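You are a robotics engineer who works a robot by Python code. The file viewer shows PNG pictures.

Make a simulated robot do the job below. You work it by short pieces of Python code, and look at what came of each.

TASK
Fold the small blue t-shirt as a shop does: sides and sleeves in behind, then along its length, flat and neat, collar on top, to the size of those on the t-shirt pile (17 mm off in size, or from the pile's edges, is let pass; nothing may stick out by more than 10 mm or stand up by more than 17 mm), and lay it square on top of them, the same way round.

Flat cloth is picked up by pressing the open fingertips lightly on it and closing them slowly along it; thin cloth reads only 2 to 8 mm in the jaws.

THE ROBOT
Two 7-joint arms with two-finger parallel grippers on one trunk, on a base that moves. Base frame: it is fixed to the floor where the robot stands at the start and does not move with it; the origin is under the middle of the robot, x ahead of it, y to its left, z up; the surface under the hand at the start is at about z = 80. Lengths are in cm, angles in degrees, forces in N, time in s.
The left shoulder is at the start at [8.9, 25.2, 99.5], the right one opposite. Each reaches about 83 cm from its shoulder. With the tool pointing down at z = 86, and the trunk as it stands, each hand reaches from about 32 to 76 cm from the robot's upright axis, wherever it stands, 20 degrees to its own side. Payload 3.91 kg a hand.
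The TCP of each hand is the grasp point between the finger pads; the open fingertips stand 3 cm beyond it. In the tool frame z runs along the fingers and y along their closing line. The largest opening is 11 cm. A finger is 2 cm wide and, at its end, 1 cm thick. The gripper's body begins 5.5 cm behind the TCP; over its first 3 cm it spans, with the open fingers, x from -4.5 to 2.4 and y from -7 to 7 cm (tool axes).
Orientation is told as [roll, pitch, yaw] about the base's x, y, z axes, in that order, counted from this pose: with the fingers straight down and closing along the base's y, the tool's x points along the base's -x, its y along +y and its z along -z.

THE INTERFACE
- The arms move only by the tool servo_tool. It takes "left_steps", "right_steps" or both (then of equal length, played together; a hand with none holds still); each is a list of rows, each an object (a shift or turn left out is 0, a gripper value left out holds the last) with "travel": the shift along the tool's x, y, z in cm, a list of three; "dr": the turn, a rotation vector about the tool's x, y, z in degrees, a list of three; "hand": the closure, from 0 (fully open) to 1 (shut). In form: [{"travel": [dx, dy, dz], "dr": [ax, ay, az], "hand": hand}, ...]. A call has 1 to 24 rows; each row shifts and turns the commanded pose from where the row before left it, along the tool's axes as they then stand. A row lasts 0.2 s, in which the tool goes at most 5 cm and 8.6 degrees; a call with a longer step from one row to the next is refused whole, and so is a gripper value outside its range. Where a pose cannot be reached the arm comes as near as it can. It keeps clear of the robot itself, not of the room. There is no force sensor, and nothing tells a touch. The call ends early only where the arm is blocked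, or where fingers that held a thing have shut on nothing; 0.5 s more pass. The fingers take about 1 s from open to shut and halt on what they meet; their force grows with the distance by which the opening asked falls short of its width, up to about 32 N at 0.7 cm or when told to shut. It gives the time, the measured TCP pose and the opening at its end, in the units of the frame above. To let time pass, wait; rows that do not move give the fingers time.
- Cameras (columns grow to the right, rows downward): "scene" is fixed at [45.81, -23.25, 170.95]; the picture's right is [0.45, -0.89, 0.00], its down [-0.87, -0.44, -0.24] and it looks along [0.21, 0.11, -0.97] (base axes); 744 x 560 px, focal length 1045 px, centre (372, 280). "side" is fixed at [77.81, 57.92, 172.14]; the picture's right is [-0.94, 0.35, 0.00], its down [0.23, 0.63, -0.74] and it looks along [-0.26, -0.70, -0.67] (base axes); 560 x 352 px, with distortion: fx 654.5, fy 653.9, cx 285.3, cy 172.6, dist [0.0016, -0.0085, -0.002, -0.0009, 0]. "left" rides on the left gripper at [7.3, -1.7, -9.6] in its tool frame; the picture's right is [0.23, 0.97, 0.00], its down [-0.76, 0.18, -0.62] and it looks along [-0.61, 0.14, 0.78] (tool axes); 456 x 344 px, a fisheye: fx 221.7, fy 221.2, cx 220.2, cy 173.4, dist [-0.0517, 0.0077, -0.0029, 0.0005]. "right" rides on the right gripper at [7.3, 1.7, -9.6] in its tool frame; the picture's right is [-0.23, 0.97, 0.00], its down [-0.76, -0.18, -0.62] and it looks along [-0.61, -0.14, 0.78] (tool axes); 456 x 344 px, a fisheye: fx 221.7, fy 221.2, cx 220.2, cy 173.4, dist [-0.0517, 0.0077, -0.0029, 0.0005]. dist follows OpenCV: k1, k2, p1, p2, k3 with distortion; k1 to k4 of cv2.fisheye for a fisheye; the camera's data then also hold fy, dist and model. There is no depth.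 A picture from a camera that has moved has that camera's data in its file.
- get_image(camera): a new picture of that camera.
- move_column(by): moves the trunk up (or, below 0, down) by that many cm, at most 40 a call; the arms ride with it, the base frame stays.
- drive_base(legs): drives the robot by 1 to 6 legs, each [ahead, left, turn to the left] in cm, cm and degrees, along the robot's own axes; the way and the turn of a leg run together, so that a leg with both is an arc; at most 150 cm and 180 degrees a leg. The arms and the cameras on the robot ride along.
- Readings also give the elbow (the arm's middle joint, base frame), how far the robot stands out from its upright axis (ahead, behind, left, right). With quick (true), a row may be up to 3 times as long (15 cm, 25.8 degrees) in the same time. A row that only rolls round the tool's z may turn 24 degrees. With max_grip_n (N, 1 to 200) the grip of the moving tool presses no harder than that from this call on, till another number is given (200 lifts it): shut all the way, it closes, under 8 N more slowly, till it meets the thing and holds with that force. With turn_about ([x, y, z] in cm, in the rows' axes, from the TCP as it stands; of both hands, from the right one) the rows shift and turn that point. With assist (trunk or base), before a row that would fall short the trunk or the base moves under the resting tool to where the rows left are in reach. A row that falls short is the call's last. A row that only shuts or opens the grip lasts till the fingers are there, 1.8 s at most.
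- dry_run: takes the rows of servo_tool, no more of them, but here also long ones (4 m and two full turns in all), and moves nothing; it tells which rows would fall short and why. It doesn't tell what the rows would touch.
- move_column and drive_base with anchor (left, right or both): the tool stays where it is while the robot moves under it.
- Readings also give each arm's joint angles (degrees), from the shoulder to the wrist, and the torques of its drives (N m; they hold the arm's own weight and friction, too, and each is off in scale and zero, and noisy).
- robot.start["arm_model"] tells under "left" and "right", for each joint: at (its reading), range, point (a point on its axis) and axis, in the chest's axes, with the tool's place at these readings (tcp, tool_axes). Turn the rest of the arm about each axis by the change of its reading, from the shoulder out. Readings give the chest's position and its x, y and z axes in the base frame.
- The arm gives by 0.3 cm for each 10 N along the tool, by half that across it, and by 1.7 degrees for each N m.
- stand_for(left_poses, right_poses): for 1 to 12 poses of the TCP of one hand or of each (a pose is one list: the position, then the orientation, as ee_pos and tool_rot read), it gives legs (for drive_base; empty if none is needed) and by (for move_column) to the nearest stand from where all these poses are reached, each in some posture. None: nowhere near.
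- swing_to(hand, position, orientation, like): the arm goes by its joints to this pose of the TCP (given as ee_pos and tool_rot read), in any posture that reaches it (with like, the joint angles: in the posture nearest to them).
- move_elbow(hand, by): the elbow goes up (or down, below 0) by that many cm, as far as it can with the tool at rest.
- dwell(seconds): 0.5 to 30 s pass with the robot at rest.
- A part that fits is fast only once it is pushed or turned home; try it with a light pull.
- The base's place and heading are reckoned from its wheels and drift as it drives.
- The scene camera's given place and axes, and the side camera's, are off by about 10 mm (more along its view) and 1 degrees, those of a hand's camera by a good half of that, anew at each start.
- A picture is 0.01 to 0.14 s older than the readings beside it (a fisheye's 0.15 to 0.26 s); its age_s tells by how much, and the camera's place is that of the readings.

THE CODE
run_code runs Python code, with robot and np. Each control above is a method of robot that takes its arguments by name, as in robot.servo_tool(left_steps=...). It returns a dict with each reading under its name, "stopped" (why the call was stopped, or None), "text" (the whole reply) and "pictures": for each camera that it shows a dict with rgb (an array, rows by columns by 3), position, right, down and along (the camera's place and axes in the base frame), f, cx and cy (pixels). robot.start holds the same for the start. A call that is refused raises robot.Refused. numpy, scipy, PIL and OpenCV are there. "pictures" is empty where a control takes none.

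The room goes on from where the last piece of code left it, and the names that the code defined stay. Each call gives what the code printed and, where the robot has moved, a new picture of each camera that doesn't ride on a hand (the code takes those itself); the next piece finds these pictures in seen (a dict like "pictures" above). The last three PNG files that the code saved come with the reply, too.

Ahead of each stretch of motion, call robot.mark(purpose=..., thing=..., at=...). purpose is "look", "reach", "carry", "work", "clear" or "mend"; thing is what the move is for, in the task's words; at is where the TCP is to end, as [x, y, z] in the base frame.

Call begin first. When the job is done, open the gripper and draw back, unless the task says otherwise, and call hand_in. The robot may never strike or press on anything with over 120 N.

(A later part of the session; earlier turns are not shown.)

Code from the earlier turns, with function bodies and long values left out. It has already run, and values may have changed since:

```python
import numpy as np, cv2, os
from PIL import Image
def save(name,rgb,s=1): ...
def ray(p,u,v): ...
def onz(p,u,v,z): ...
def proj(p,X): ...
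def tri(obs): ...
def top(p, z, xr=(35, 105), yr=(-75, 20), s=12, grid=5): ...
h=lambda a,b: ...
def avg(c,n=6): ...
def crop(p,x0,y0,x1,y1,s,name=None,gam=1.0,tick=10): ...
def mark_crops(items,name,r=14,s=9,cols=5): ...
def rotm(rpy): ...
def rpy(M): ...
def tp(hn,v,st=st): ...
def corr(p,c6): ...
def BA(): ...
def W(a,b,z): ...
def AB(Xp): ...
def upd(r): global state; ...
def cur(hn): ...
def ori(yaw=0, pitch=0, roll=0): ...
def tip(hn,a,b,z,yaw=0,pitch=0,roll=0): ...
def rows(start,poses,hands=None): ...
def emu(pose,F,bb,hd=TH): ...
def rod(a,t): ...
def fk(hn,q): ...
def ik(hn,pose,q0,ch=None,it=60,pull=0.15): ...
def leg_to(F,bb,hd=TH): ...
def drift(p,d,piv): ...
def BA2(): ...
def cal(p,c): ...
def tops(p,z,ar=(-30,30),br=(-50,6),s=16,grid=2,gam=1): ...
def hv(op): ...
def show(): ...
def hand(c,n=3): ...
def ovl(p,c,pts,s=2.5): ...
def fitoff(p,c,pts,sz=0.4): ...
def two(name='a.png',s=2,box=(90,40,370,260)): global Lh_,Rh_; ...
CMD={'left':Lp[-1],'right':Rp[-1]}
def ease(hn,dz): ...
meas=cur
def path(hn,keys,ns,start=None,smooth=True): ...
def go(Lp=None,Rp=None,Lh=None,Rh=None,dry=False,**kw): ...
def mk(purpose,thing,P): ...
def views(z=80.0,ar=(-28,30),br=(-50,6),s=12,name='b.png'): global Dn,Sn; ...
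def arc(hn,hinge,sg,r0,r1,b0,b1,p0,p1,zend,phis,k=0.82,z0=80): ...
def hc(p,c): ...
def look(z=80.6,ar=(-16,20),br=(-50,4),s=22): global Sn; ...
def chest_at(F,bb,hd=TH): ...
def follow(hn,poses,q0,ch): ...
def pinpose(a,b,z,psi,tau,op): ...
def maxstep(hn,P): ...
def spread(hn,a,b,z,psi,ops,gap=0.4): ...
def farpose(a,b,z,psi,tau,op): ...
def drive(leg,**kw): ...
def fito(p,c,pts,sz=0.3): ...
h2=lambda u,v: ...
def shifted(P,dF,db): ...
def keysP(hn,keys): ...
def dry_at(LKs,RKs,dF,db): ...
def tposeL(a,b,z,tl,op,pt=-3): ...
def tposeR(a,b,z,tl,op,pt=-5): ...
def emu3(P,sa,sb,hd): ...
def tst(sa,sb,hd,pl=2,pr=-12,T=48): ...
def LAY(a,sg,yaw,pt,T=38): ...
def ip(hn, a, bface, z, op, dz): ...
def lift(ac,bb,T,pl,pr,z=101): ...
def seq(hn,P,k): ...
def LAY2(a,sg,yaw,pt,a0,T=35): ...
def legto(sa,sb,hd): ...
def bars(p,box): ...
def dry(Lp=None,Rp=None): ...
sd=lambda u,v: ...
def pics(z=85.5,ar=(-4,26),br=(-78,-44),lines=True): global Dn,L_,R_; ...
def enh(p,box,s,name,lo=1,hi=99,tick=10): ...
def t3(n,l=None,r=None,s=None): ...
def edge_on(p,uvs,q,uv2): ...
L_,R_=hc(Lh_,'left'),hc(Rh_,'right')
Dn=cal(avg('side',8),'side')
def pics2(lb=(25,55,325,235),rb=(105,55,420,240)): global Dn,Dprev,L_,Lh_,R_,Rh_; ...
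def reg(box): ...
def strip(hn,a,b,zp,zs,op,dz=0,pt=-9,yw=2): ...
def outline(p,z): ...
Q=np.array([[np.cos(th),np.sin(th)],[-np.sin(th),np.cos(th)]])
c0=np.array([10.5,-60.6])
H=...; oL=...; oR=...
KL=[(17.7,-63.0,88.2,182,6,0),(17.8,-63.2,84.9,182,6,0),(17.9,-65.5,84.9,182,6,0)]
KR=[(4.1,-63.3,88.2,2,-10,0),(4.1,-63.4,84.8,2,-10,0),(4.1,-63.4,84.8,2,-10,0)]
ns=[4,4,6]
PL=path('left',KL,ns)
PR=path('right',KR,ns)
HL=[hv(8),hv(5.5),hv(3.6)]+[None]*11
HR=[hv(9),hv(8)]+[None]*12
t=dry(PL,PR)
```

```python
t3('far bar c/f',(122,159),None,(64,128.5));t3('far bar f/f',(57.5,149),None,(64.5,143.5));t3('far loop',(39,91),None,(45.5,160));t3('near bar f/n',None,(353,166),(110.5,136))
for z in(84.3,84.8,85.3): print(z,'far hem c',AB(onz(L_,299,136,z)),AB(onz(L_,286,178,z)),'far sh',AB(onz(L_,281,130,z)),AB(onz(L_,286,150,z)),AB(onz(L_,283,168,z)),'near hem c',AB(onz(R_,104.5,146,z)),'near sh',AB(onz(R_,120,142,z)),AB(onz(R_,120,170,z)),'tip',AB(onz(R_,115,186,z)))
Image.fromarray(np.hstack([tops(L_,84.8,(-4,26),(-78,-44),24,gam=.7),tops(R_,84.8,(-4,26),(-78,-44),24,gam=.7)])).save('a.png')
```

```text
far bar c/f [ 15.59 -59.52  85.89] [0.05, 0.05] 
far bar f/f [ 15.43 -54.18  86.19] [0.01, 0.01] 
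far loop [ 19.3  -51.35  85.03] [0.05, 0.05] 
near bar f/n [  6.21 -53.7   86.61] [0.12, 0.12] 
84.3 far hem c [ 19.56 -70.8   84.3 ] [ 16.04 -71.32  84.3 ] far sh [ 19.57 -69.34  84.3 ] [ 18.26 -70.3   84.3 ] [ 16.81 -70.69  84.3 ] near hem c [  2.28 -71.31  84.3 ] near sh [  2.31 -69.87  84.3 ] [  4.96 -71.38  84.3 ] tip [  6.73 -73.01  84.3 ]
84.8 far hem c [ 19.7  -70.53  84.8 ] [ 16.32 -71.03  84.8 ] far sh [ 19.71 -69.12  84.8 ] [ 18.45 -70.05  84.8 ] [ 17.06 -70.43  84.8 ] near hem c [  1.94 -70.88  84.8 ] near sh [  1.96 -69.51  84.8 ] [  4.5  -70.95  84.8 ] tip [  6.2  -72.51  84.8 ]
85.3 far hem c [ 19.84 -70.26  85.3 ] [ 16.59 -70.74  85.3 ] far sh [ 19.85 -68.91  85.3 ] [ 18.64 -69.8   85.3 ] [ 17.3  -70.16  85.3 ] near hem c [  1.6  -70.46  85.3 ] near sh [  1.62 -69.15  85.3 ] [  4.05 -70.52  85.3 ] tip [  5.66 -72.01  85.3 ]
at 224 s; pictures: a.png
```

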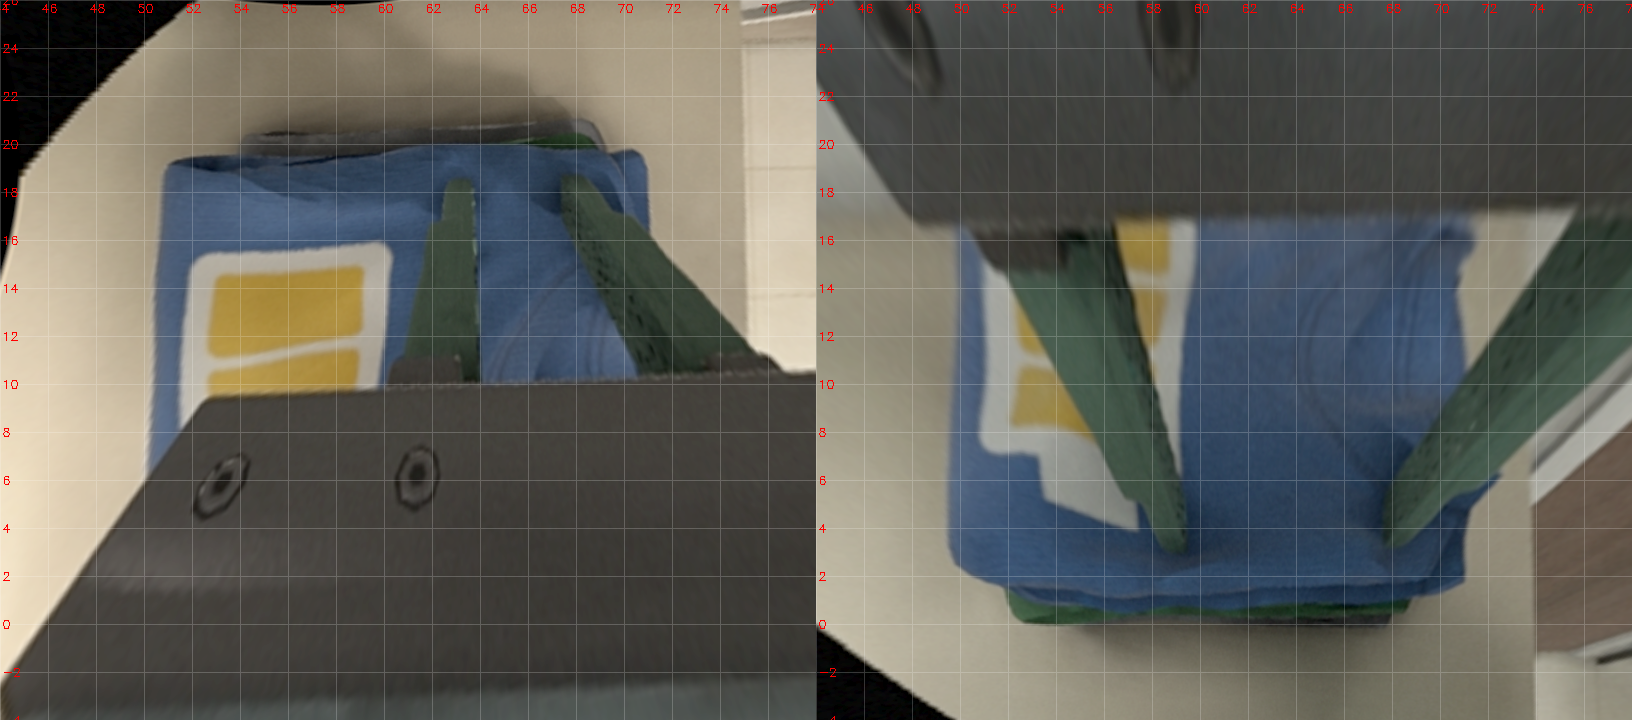

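```python
KL=[(17.8,-65.3,87.4,182,5,0),(16.3,-56.2,88.3,182,2,-1),(16.0,-55.1,85.05,182,2,-2),(16.0,-54.35,85.0,182,2,0),(16.0,-54.3,84.75,182,2,5)]
KR=[(4.0,-63.6,87.4,0,-10,0),(1.1,-71.6,88.0,-24,-8,-4),(0.85,-72.5,84.25,-30,-5,-8),(1.35,-71.7,84.25,-30,-5,-8),(1.95,-70.75,84.25,-30,-5,-8)]
ns=[2,5,4,3,4]
PL=path('left',KL,ns);PR=path('right',KR,ns)
HL=[None]*11+[hv(4.1),hv(4.6),hv(5.1)]+[None]*4;HR=[None]*2+[hv(5.5),hv(3),hv(1),1]+[None]*12
PL+=[PL[-1]]*2;PR+=[PR[-1]]*2;HL+=[None]*2;HR+=[None]*2
t=dry(PL,PR);print(t,maxstep('left',PL),maxstep('right',PR))
if t.startswith('every'):
    mk('work','press the fold and tuck the hem of the blue t-shirt',PL)
    go(PL,PR,HL,HR)
    pics2((100,45,400,235),(105,55,420,240))
```

```text
every row is in reach (np.float64(2.56), np.float64(1.51)) (np.float64(2.28), np.float64(6.45))
left tip [ 15.92 -54.41  84.93] yaw,pitch,roll [182.1   2.    4.8] open 5.03 q [143.9, 32.9, -103.9, 87.7, -75.2, 81.5, 71.1] tq [17.17, 0.04, 5.34, -2.17, 0.04, -0.01, -0.02]
right tip [  1.98 -70.86  84.15] yaw,pitch,roll [-30.  -5.  -8.] open 0.0 q [134.1, 12.2, -89.0, 91.8, 93.4, -100.7, 93.1] tq [17.55, 0.69, 7.98, -0.63, -0.02, -0.02, 0.06]
t 228.7 stopped None chest [28.71, -47.03, 100.58]
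cams [ 22.44 -51.35  97.09] [ -3.54 -63.23  95.33]
at 229 s; pictures: scene, side, a.png, b.png, c.png
```

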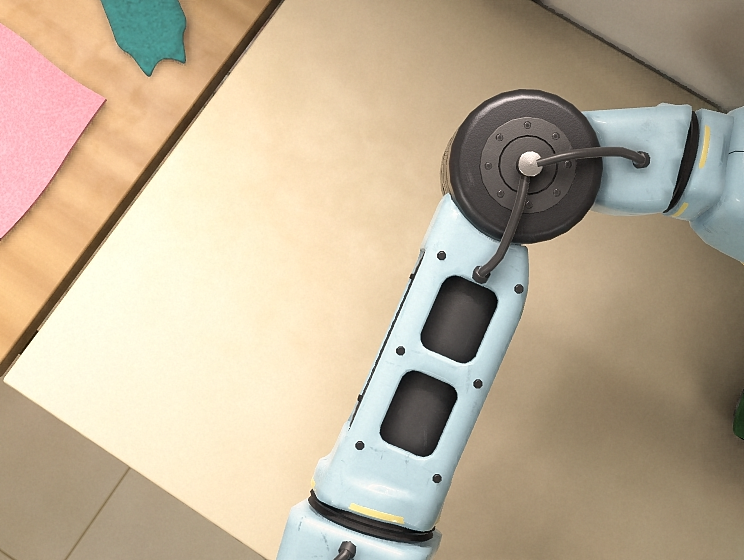

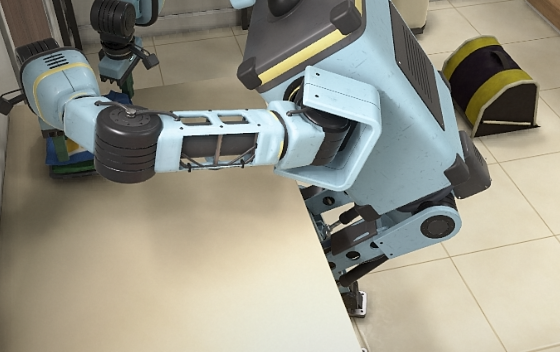

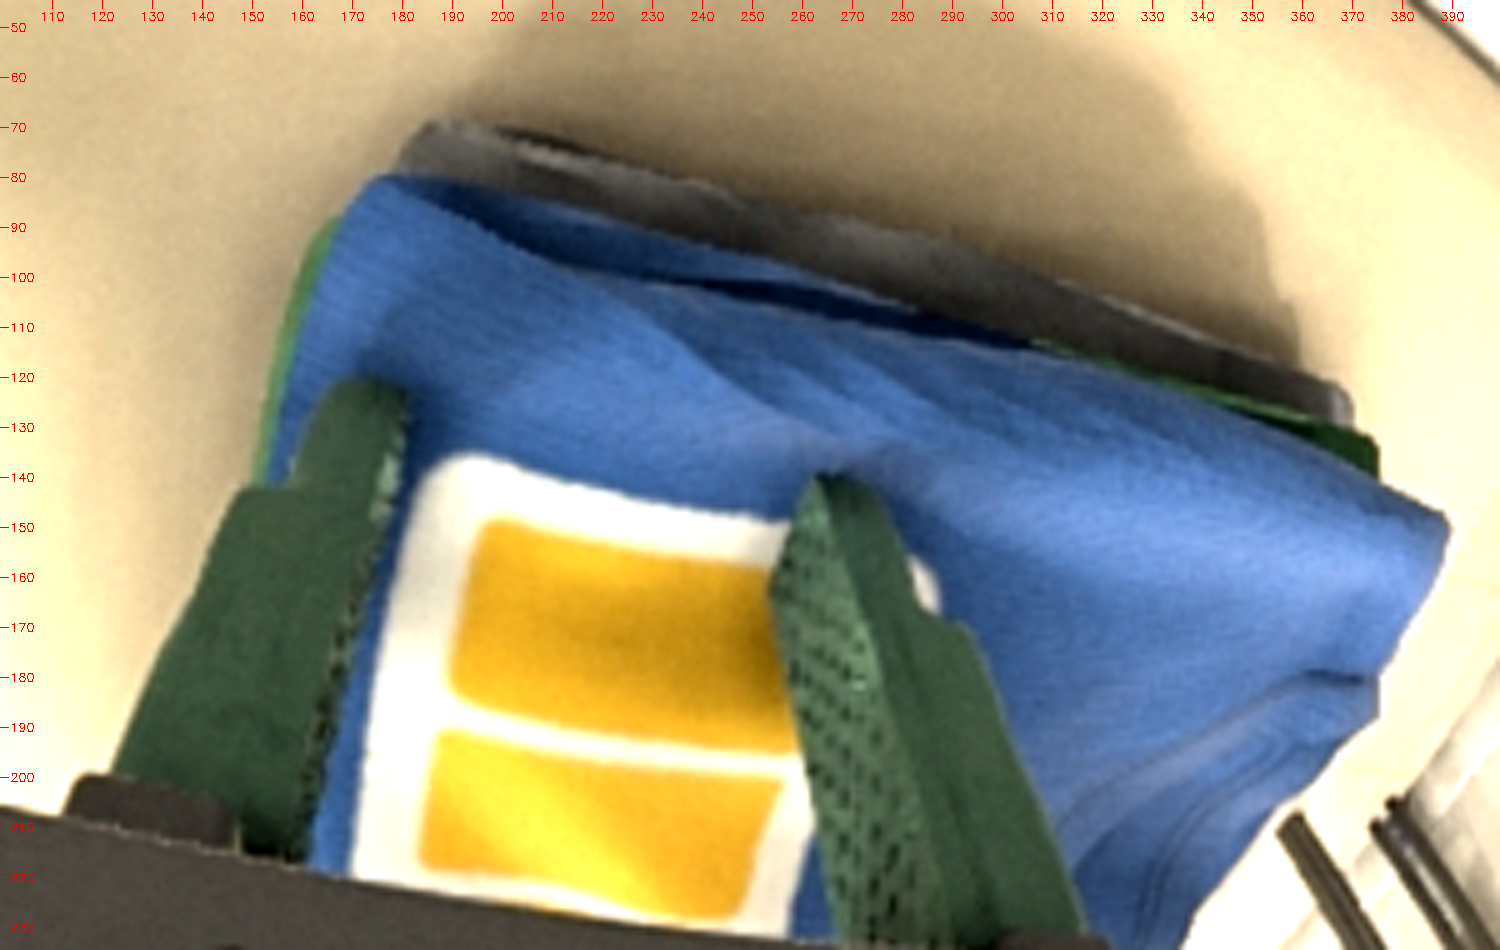

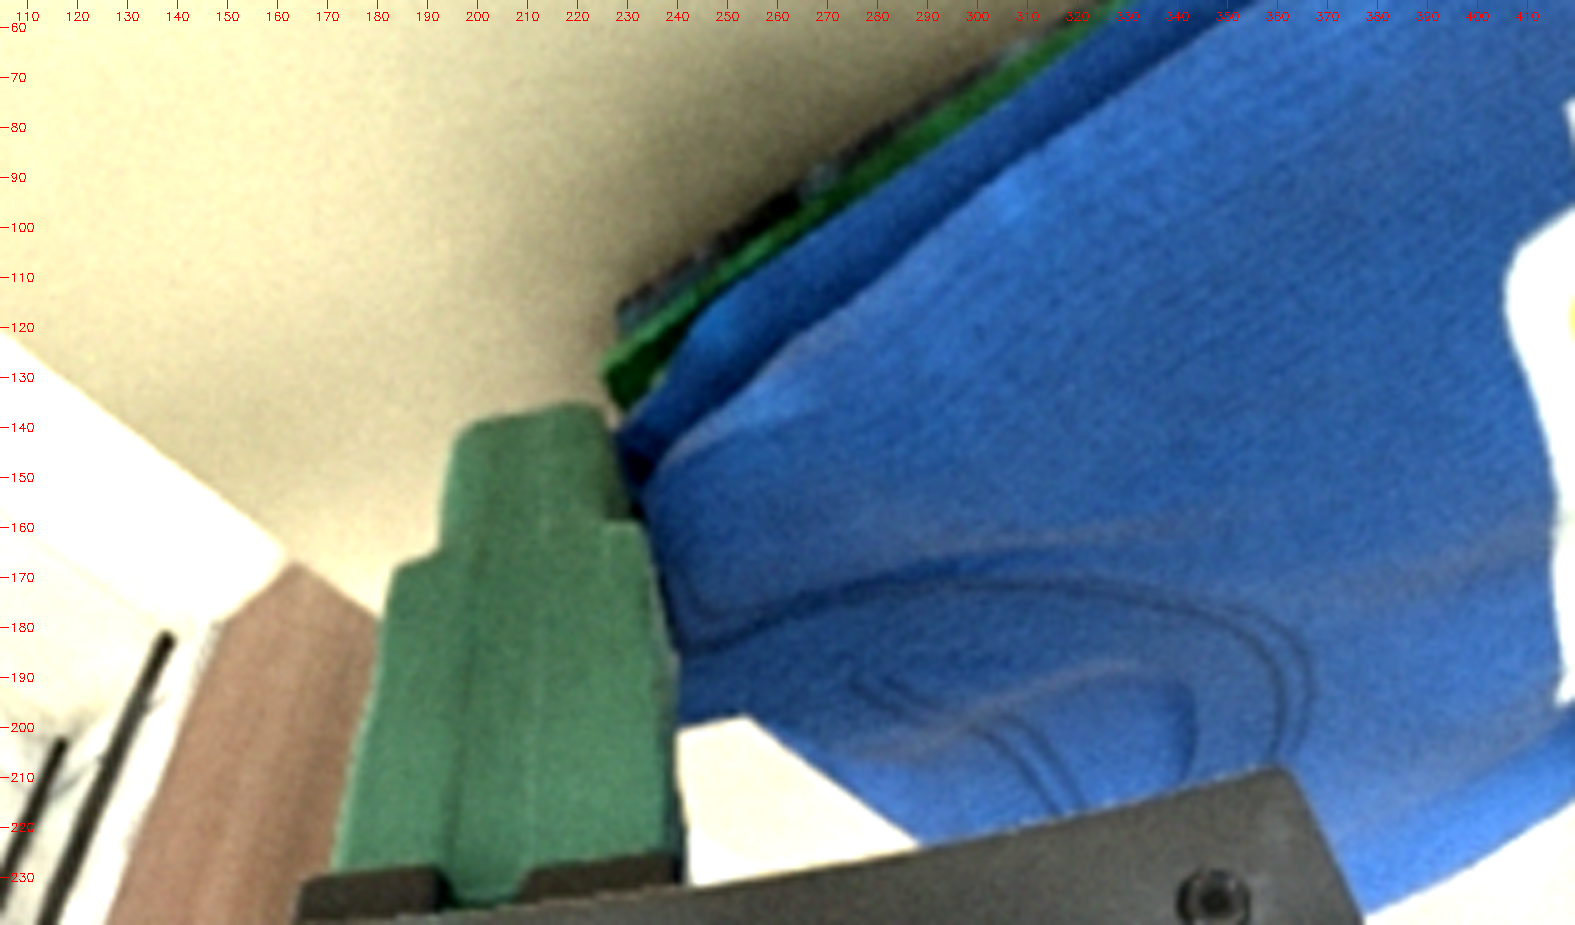

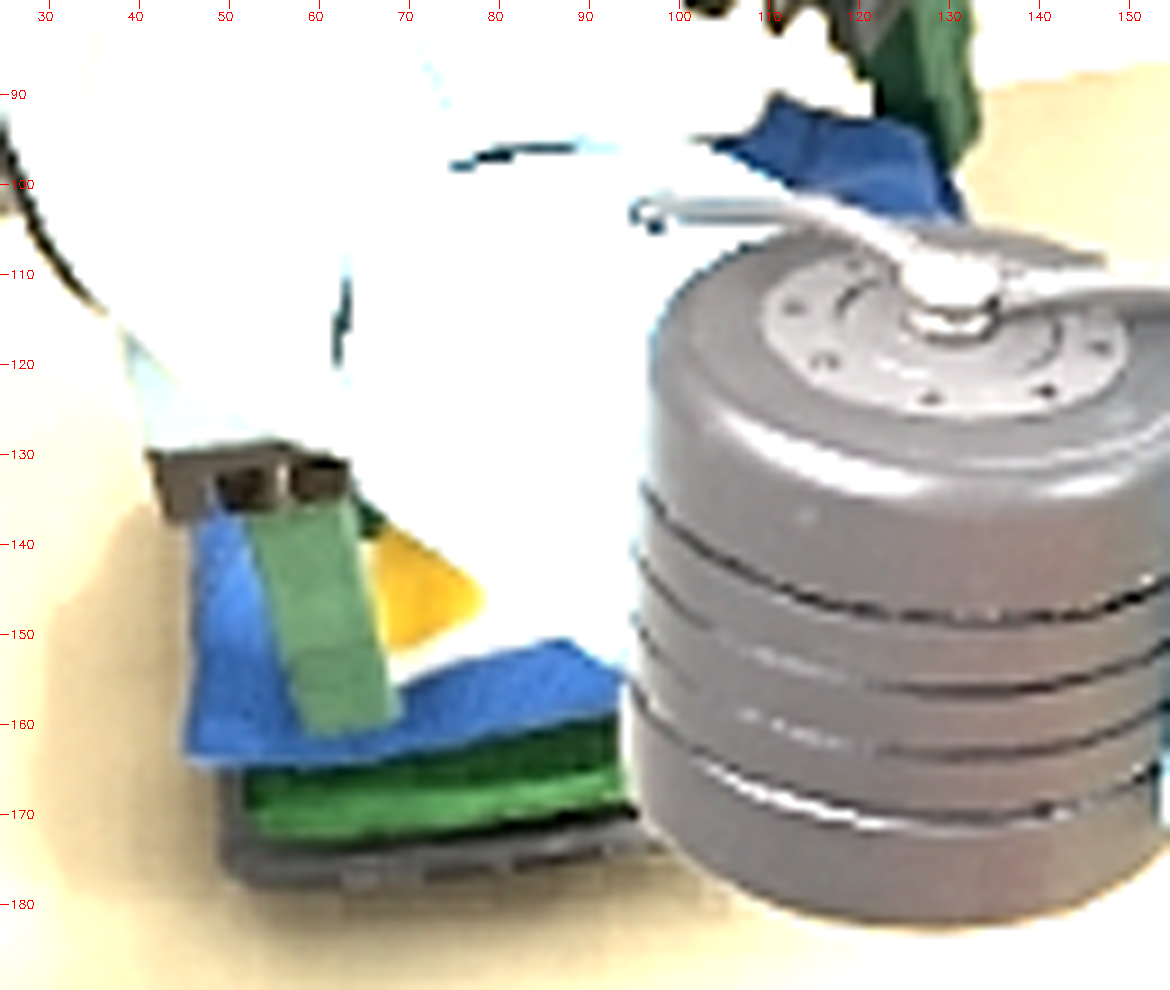

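```python
KL=[(16.0,-54.3,85.0,182,2,4),(16.0,-54.8,88.6,182,2,1),(16.3,-60.5,96,181,2,-8)]
KR=[(1.5,-71.5,84.6,-30,-5,-8),(1.5,-71.0,88.6,-26,-6,-5),(3.0,-60.5,96,1,-9,8)]
ns=[2,2,6]
PL=path('left',KL,ns);PR=path('right',KR,ns)
HL=[None]*4+[hv(7),hv(9),0,0,0,0];HR=[None]*4+[hv(3),hv(6),hv(9),0,0,0]
t=dry(PL,PR);print(t,maxstep('left',PL),maxstep('right',PR))
def outl():
    global oL,oR
    oL=(outline(L_,85.0)-c0)@Q.T;oR=(outline(R_,84.3)-c0)@Q.T
    for bb in(9,6,3,0,-3,-6,-8): print(bb,'far',oL[abs(oL[:,1]-bb)<.5,0].max().round(2),'near',oR[abs(oR[:,1]-bb)<.5,0].min().round(2))
    for aa in(8,5,2,-2,-5,-8):
        o=oL if aa>0 else oR;s_=o[abs(o[:,0]-aa)<.5,1];print(aa,'fold',s_.max().round(2),'collar end',s_.min().round(2))
if t.startswith('every'):
    mk('clear','blue t-shirt',PL)
    go(PL,PR,HL,HR)
    pics2((95,20,355,225),(80,10,350,215));outl()
```

```text
every row is in reach (np.float64(2.16), np.float64(1.69)) (np.float64(2.68), np.float64(6.96))
left tip [ 16.18 -60.5   96.02] yaw,pitch,roll [180.7   2.   -7.8] open 10.99 q [152.0, 10.5, -103.3, 59.6, -69.3, 102.2, 64.1] tq [21.04, 2.32, 5.16, -3.07, 0.03, 0.04, 0.04]
right tip [  3.06 -60.61  95.9 ] yaw,pitch,roll [ 1.1 -8.9  7.9] open 10.99 q [139.5, 5.7, -74.8, 86.4, 97.8, -96.0, 65.1] tq [17.14, 0.91, 7.76, -1.27, -0.11, 0.23, 0.11]
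t 231.3 stopped None chest [28.76, -47.02, 100.54]
cams [ 22.84 -60.23 108.49] [ -6.35 -60.3  107.05]
9 far 9.33 near -8.74
6 far 9.29 near -9.16
3 far 9.04 near -9.23
0 far 9.26 near -9.45
-3 far 9.35 near -9.16
-6 far 9.17 near -9.5
-8 far 9.04 near -9.25
8 fold 9.67 collar end -10.41
5 fold 9.97 collar end -10.62
2 fold 10.06 collar end -10.81
-2 fold 10.72 collar end -11.04
-5 fold 10.8 collar end -11.46
-8 fold 10.64 collar end -9.81
at 231 s; pictures: scene, side, a.png, b.png, c.png
```

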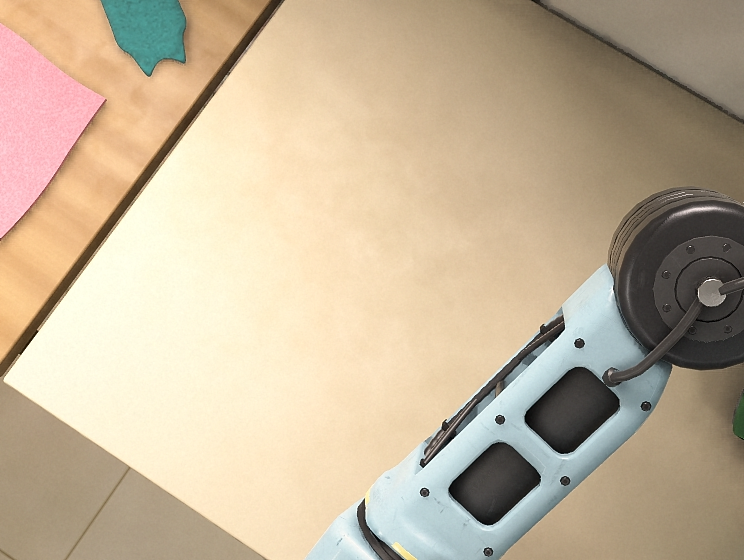

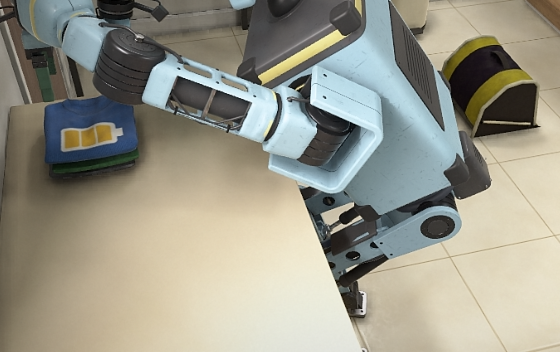

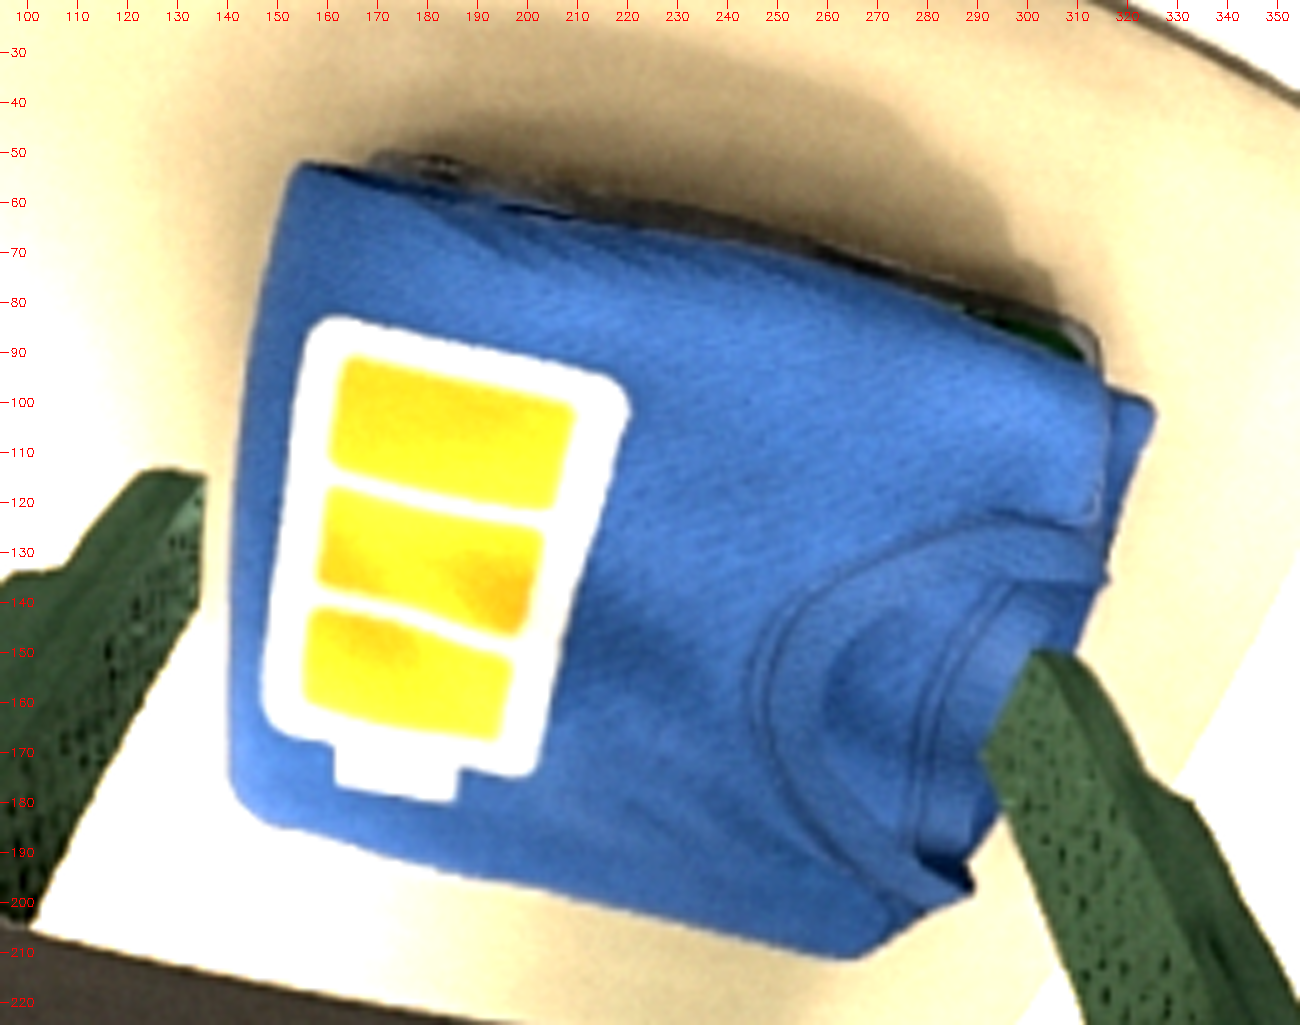

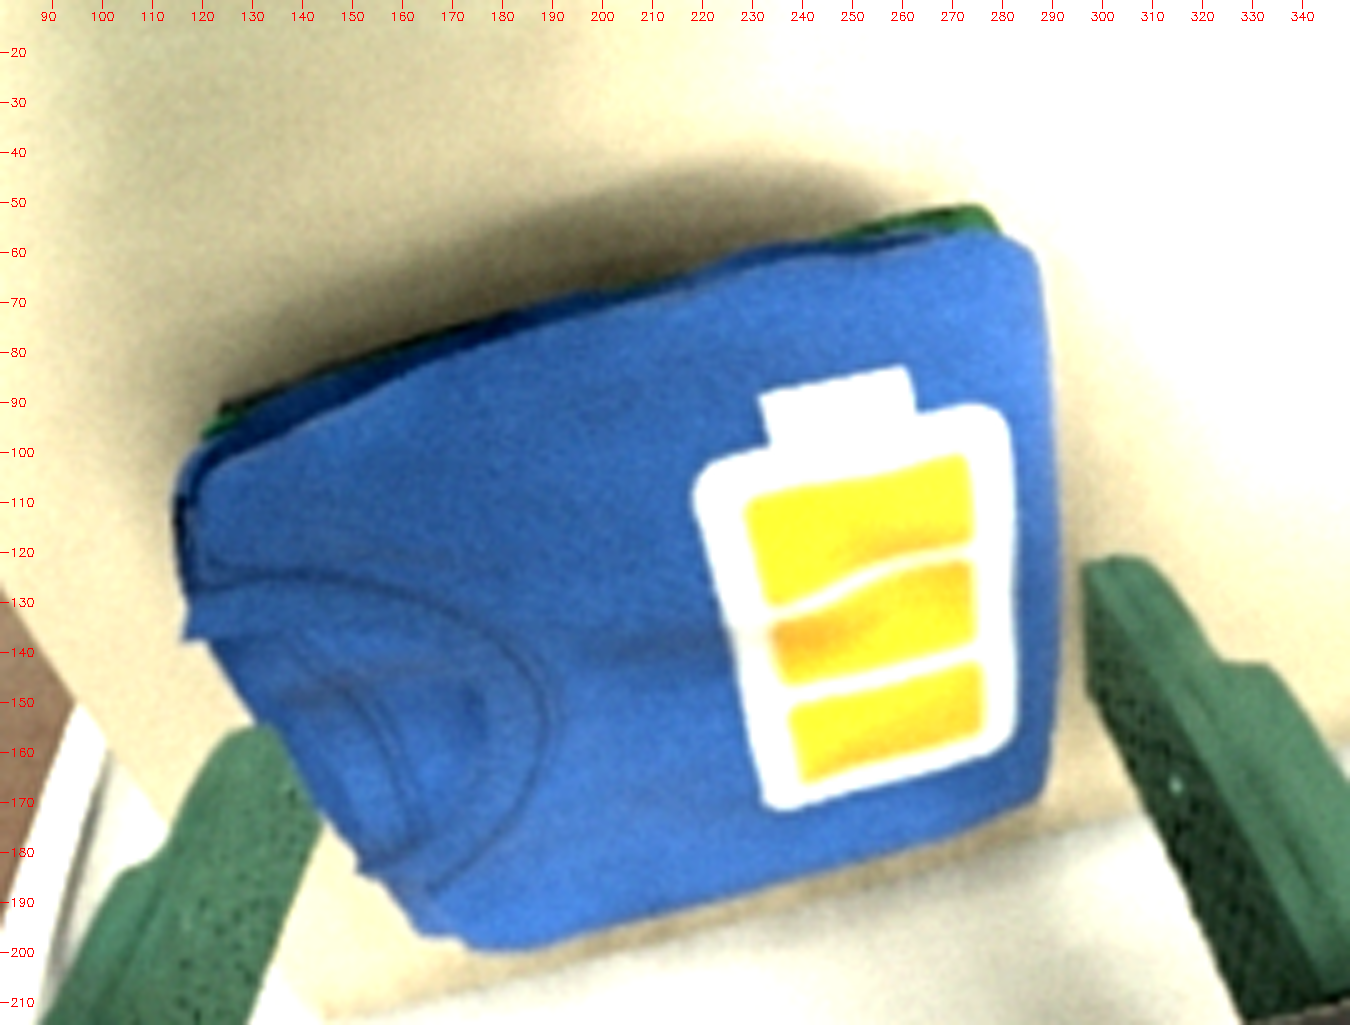

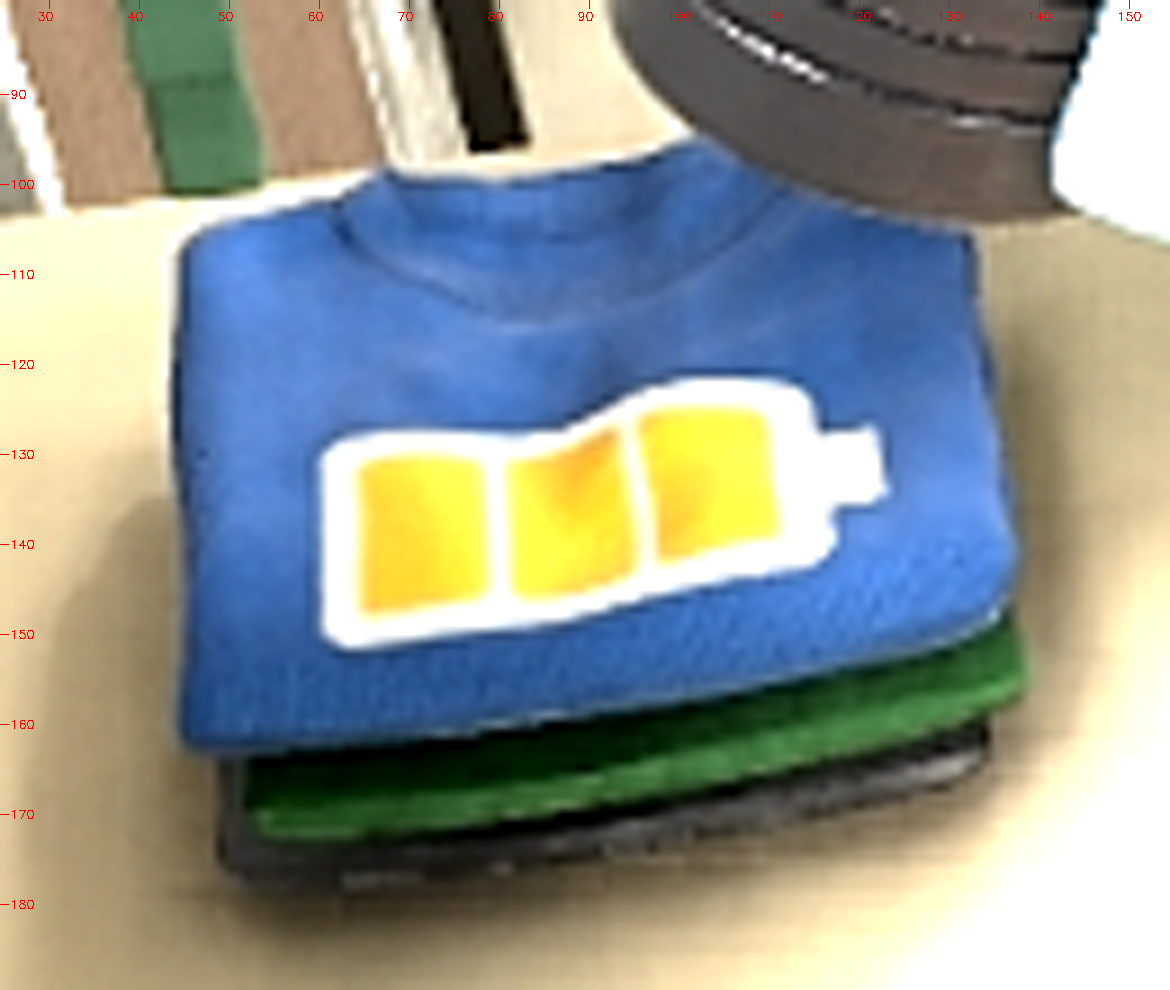

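```python
ok=False
for ra,rb,rp,rr,op in((6.0,-55.0,-12,-2,4.5),(4.6,-55.4,-14,0,4.0),(4.3,-58,-14,2,8),(4.1,-63.4,-10,0,8)):
    KL=[(20.1,-71.3,88.2,204,8,5),(20.45,-72.1,84.2,209,8,8),(20.05,-71.35,84.2,209,8,8),(19.35,-70.05,84.2,209,8,8)]
    KR=[(ra,rb-0.3,88.4,2,rp,0),(ra,rb,84.92,2,rp,rr),(ra,rb,84.92,2,rp,rr),(ra,rb,84.92,2,rp,rr)]
    ns=[6,4,2,5]
    PL=path('left',KL,ns);PR=path('right',KR,ns);PL+=[PL[-1]]*2;PR+=[PR[-1]]*2
    t=dry(PL,PR);print(ra,t[:200],maxstep('left',PL),maxstep('right',PR))
    if t.startswith('every'): ok=True;break
HL=[hv(8.5),hv(6),hv(3.5),hv(1),1]+[None]*14;HR=[hv(max(op,8.5)),hv(max(op,6)),hv(op)]+[None]*16
if ok:
    mk('work','tuck the hem of the blue t-shirt',PL)
    go(PL,PR,HL,HR)
    pics2((25,55,325,235),(45,45,360,240))
```

```text
6.0 left hand would fall short: row 4 (row 4: the arm would meet the other arm; short by 1.2 cm and 2.0 degrees; another posture of the arm reaches the last pose; with assist the robot looks for a place f (np.float64(3.04), np.float64(6.03)) (np.float64(2.15), np.float64(1.91))
4.6 every row is in reach (np.float64(3.04), np.float64(6.03)) (np.float64(1.99), np.float64(2.42))
left tip [ 19.43 -69.87  90.14] yaw,pitch,roll [-160.2    7.3    2.4] open 0.0 q [144.4, -1.7, -104.6, 44.2, -73.2, 89.4, 80.2] tq [21.57, 2.02, 3.89, -3.06, 0.04, -0.14, -0.03]
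right tip [  4.45 -56.57  90.13] yaw,pitch,roll [  2.1 -13.4   0.8] open 4.0 q [138.2, -2.3, -82.6, 85.0, 89.3, -92.3, 69.0] tq [15.84, 1.47, 7.96, -1.05, -0.18, 0.09, 0.05]
t 232.9 stopped stopped in row 6 (left hand): the arm was blocked (arm near the other arm); the commanded pose is now the measured one chest [28.74, -47.02, 100.58]
time: 232.9
left_ee_pos: [84.66, -67.86, 93.11]
left_tool_rot: [2.4, 7.3, -166.7]
left_opening: 0.0
left_joint angles: [144.4, -1.7, -104.6, 44.2, -73.2, 89.4, 80.2]
left_joint torques: [21.57, 2.02, 3.89, -3.06, 0.04, -0.14, -0.03]
left_elbow: [67.7, -40.5, 109.09]
right_ee_pos: [71.32, -53.13, 93.05]
right_tool_rot: [0.8, -13.4, -4.4]
right_opening: 4.0
right_joint angles: [138.2, -2.3, -82.6, 85.0, 89.3, -92.3, 69.0]
right_joint torques: [15.84, 1.47, 7.96, -1.05, -0.18, 0.09, 0.05]
right_elbow: [51.79, -79.49, 106.81]
left joints allow a turn about the tool's z of: [250.0, -90.0]
right joints allow a turn about the tool's z of: [40.0, -140.0]
trunk travel left (down, up): [-25.3, 26.1]
robot x, y, heading: [21.99, -44.53, -22.9]
stands out: [73.0, 32.0, 31.0, 31.0]
chest position: [28.74, -47.02, 100.58]
chest axes: [[0.7439, -0.3165, -0.5886], [0.3914, 0.9202, 0.0], [0.5416, -0.2304, 0.8084]]
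stopped in row 6 (left hand): the arm was blocked (arm near the other arm); the commanded pose is now the measured one
cams [ 23.83 -65.86 102.95] [ -5.82 -54.93 100.37]
at 233 s; pictures: scene, side, a.png, b.png, c.png
```

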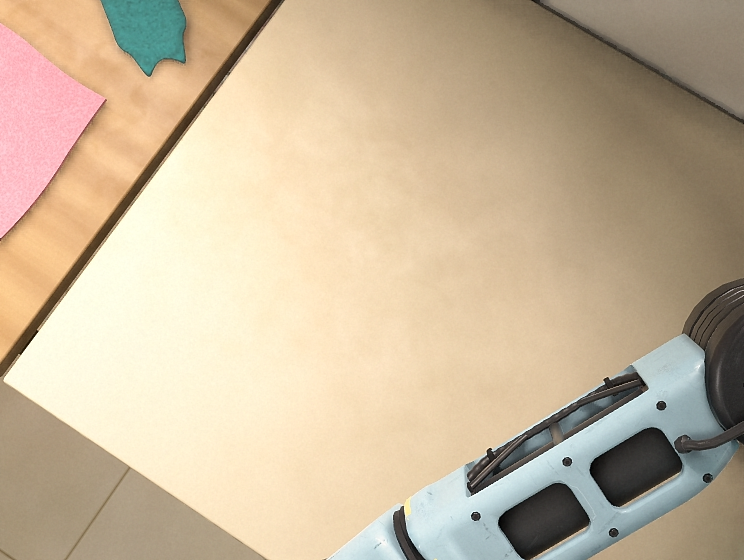

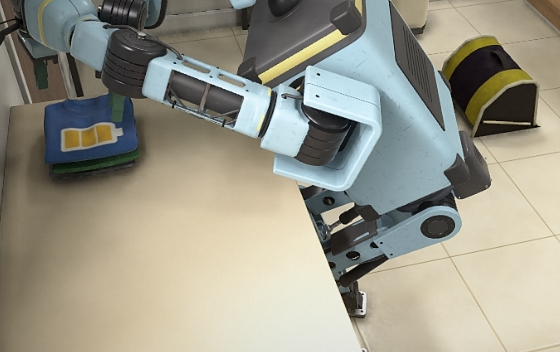

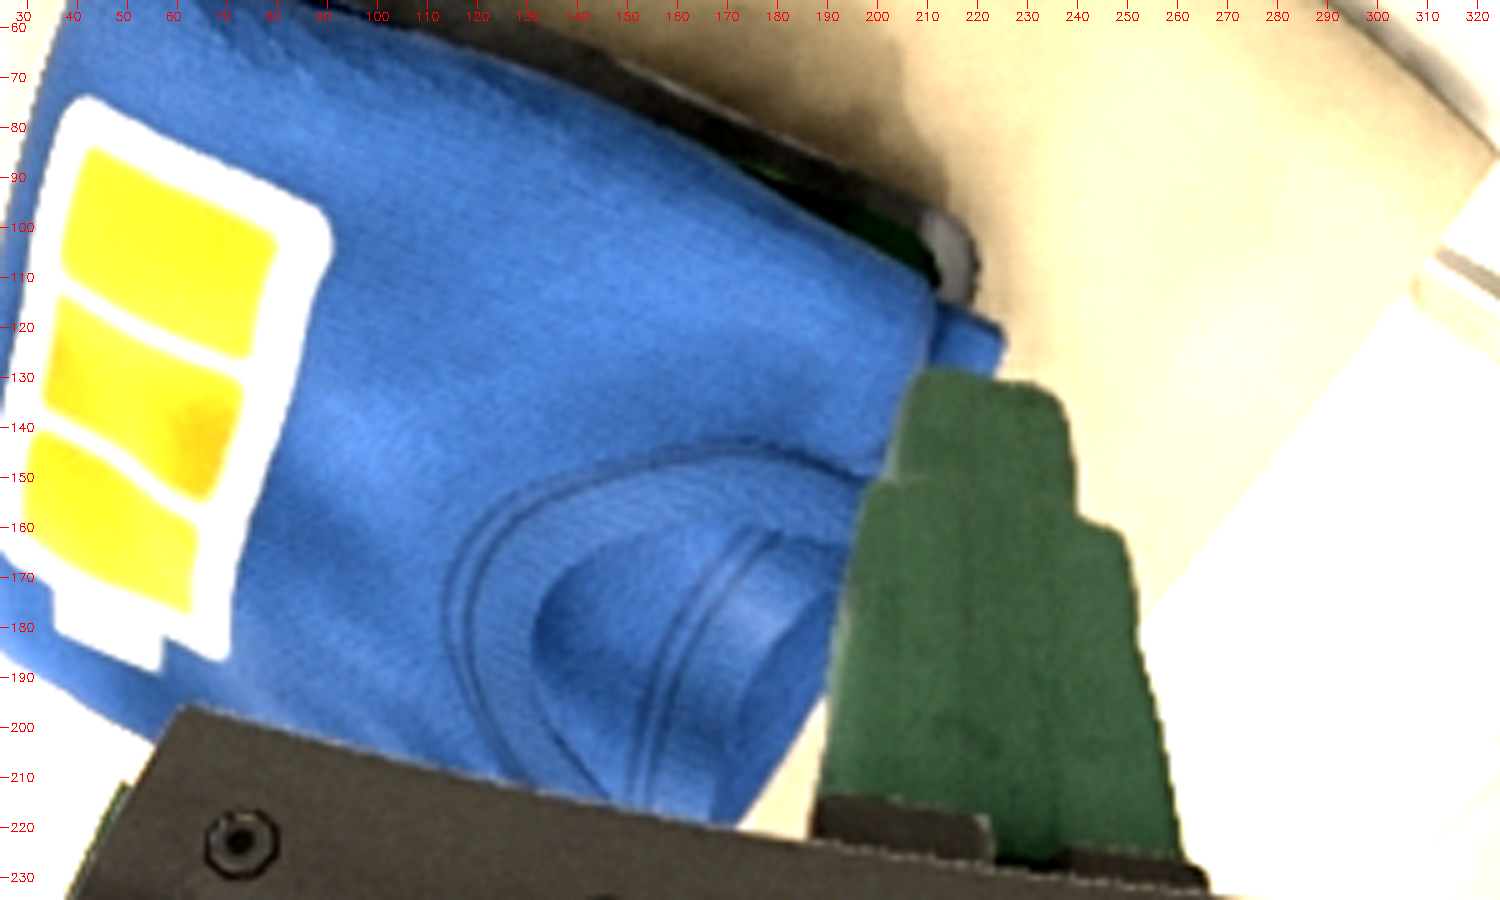

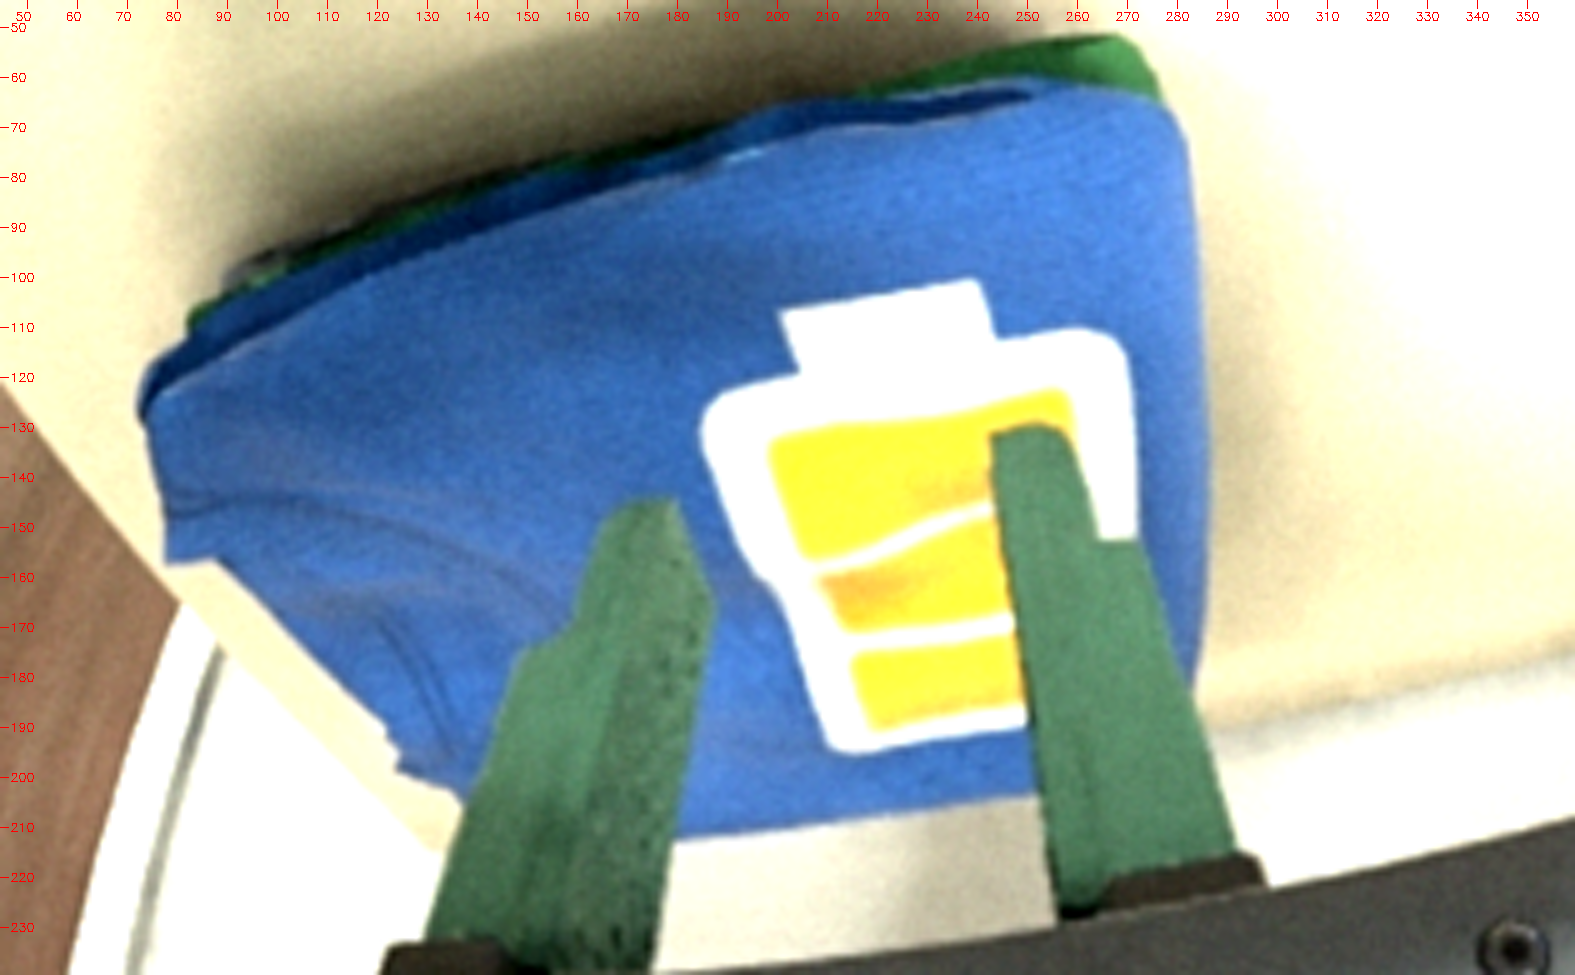

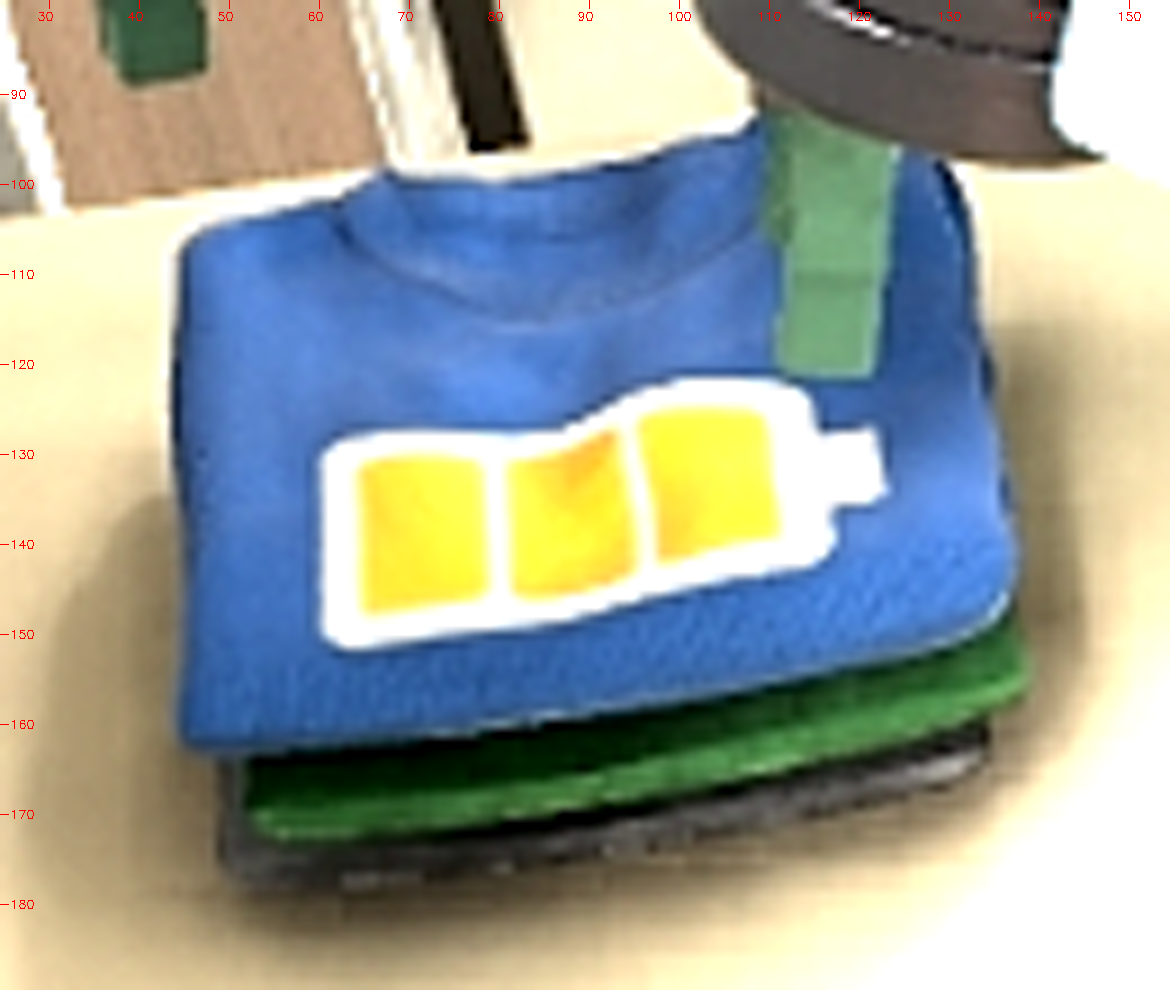

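```python
for hn in CMD: CMD[hn]=meas(hn)
KL=[(19.6,-70.1,89.8,201,7,5),(20.3,-71.8,87.3,207,7,9),(20.45,-72.15,84.25,209,7,10),(20.05,-71.4,84.25,209,7,10),(19.35,-70.1,84.25,209,7,10)]
KR=[(4.2,-61.3,89.0,2,-14,1),(4.2,-62.8,87.0,2,-14,0),(4.2,-62.8,84.9,2,-14,0),(4.2,-62.8,84.9,2,-14,0),(4.2,-62.8,84.9,2,-14,0)]
ns=[3,3,4,2,5]
PL=path('left',KL,ns);PR=path('right',KR,ns);PL+=[PL[-1]]*2;PR+=[PR[-1]]*2
t=dry(PL,PR);print(t[:200],maxstep('left',PL),maxstep('right',PR))
HL=[1]+[None]*18;HR=[hv(6),hv(8)]+[None]*17
if t.startswith('every'):
    mk('work','tuck the hem of the blue t-shirt',PL)
    r=go(PL,PR,HL,HR)
    if r['stopped']:
        for hn in CMD: CMD[hn]=meas(hn)
    pics2((25,35,325,235),(105,55,420,240))
```

```text
every row is in reach (np.float64(1.24), np.float64(2.84)) (np.float64(2.03), np.float64(0.48))
left tip [ 19.33 -70.15  84.32] yaw,pitch,roll [-151.3    7.    10. ] open 0.0 q [141.2, 5.6, -106.4, 60.1, -77.7, 76.0, 97.4] tq [21.72, 1.1, 5.83, -3.8, 0.05, 0.04, -0.02]
right tip [  4.16 -62.73  85.05] yaw,pitch,roll [  1.8 -13.9   0.2] open 7.96 q [133.3, 8.1, -86.3, 95.6, 84.7, -88.8, 69.3] tq [15.7, 0.79, 7.3, -0.77, -0.09, -0.01, 0.06]
t 236.8 stopped None chest [28.71, -47.01, 100.65]
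cams [ 22.42 -64.07  96.7 ] [ -6.19 -60.96  95.16]
at 237 s; pictures: scene, side, a.png, b.png, c.png
```

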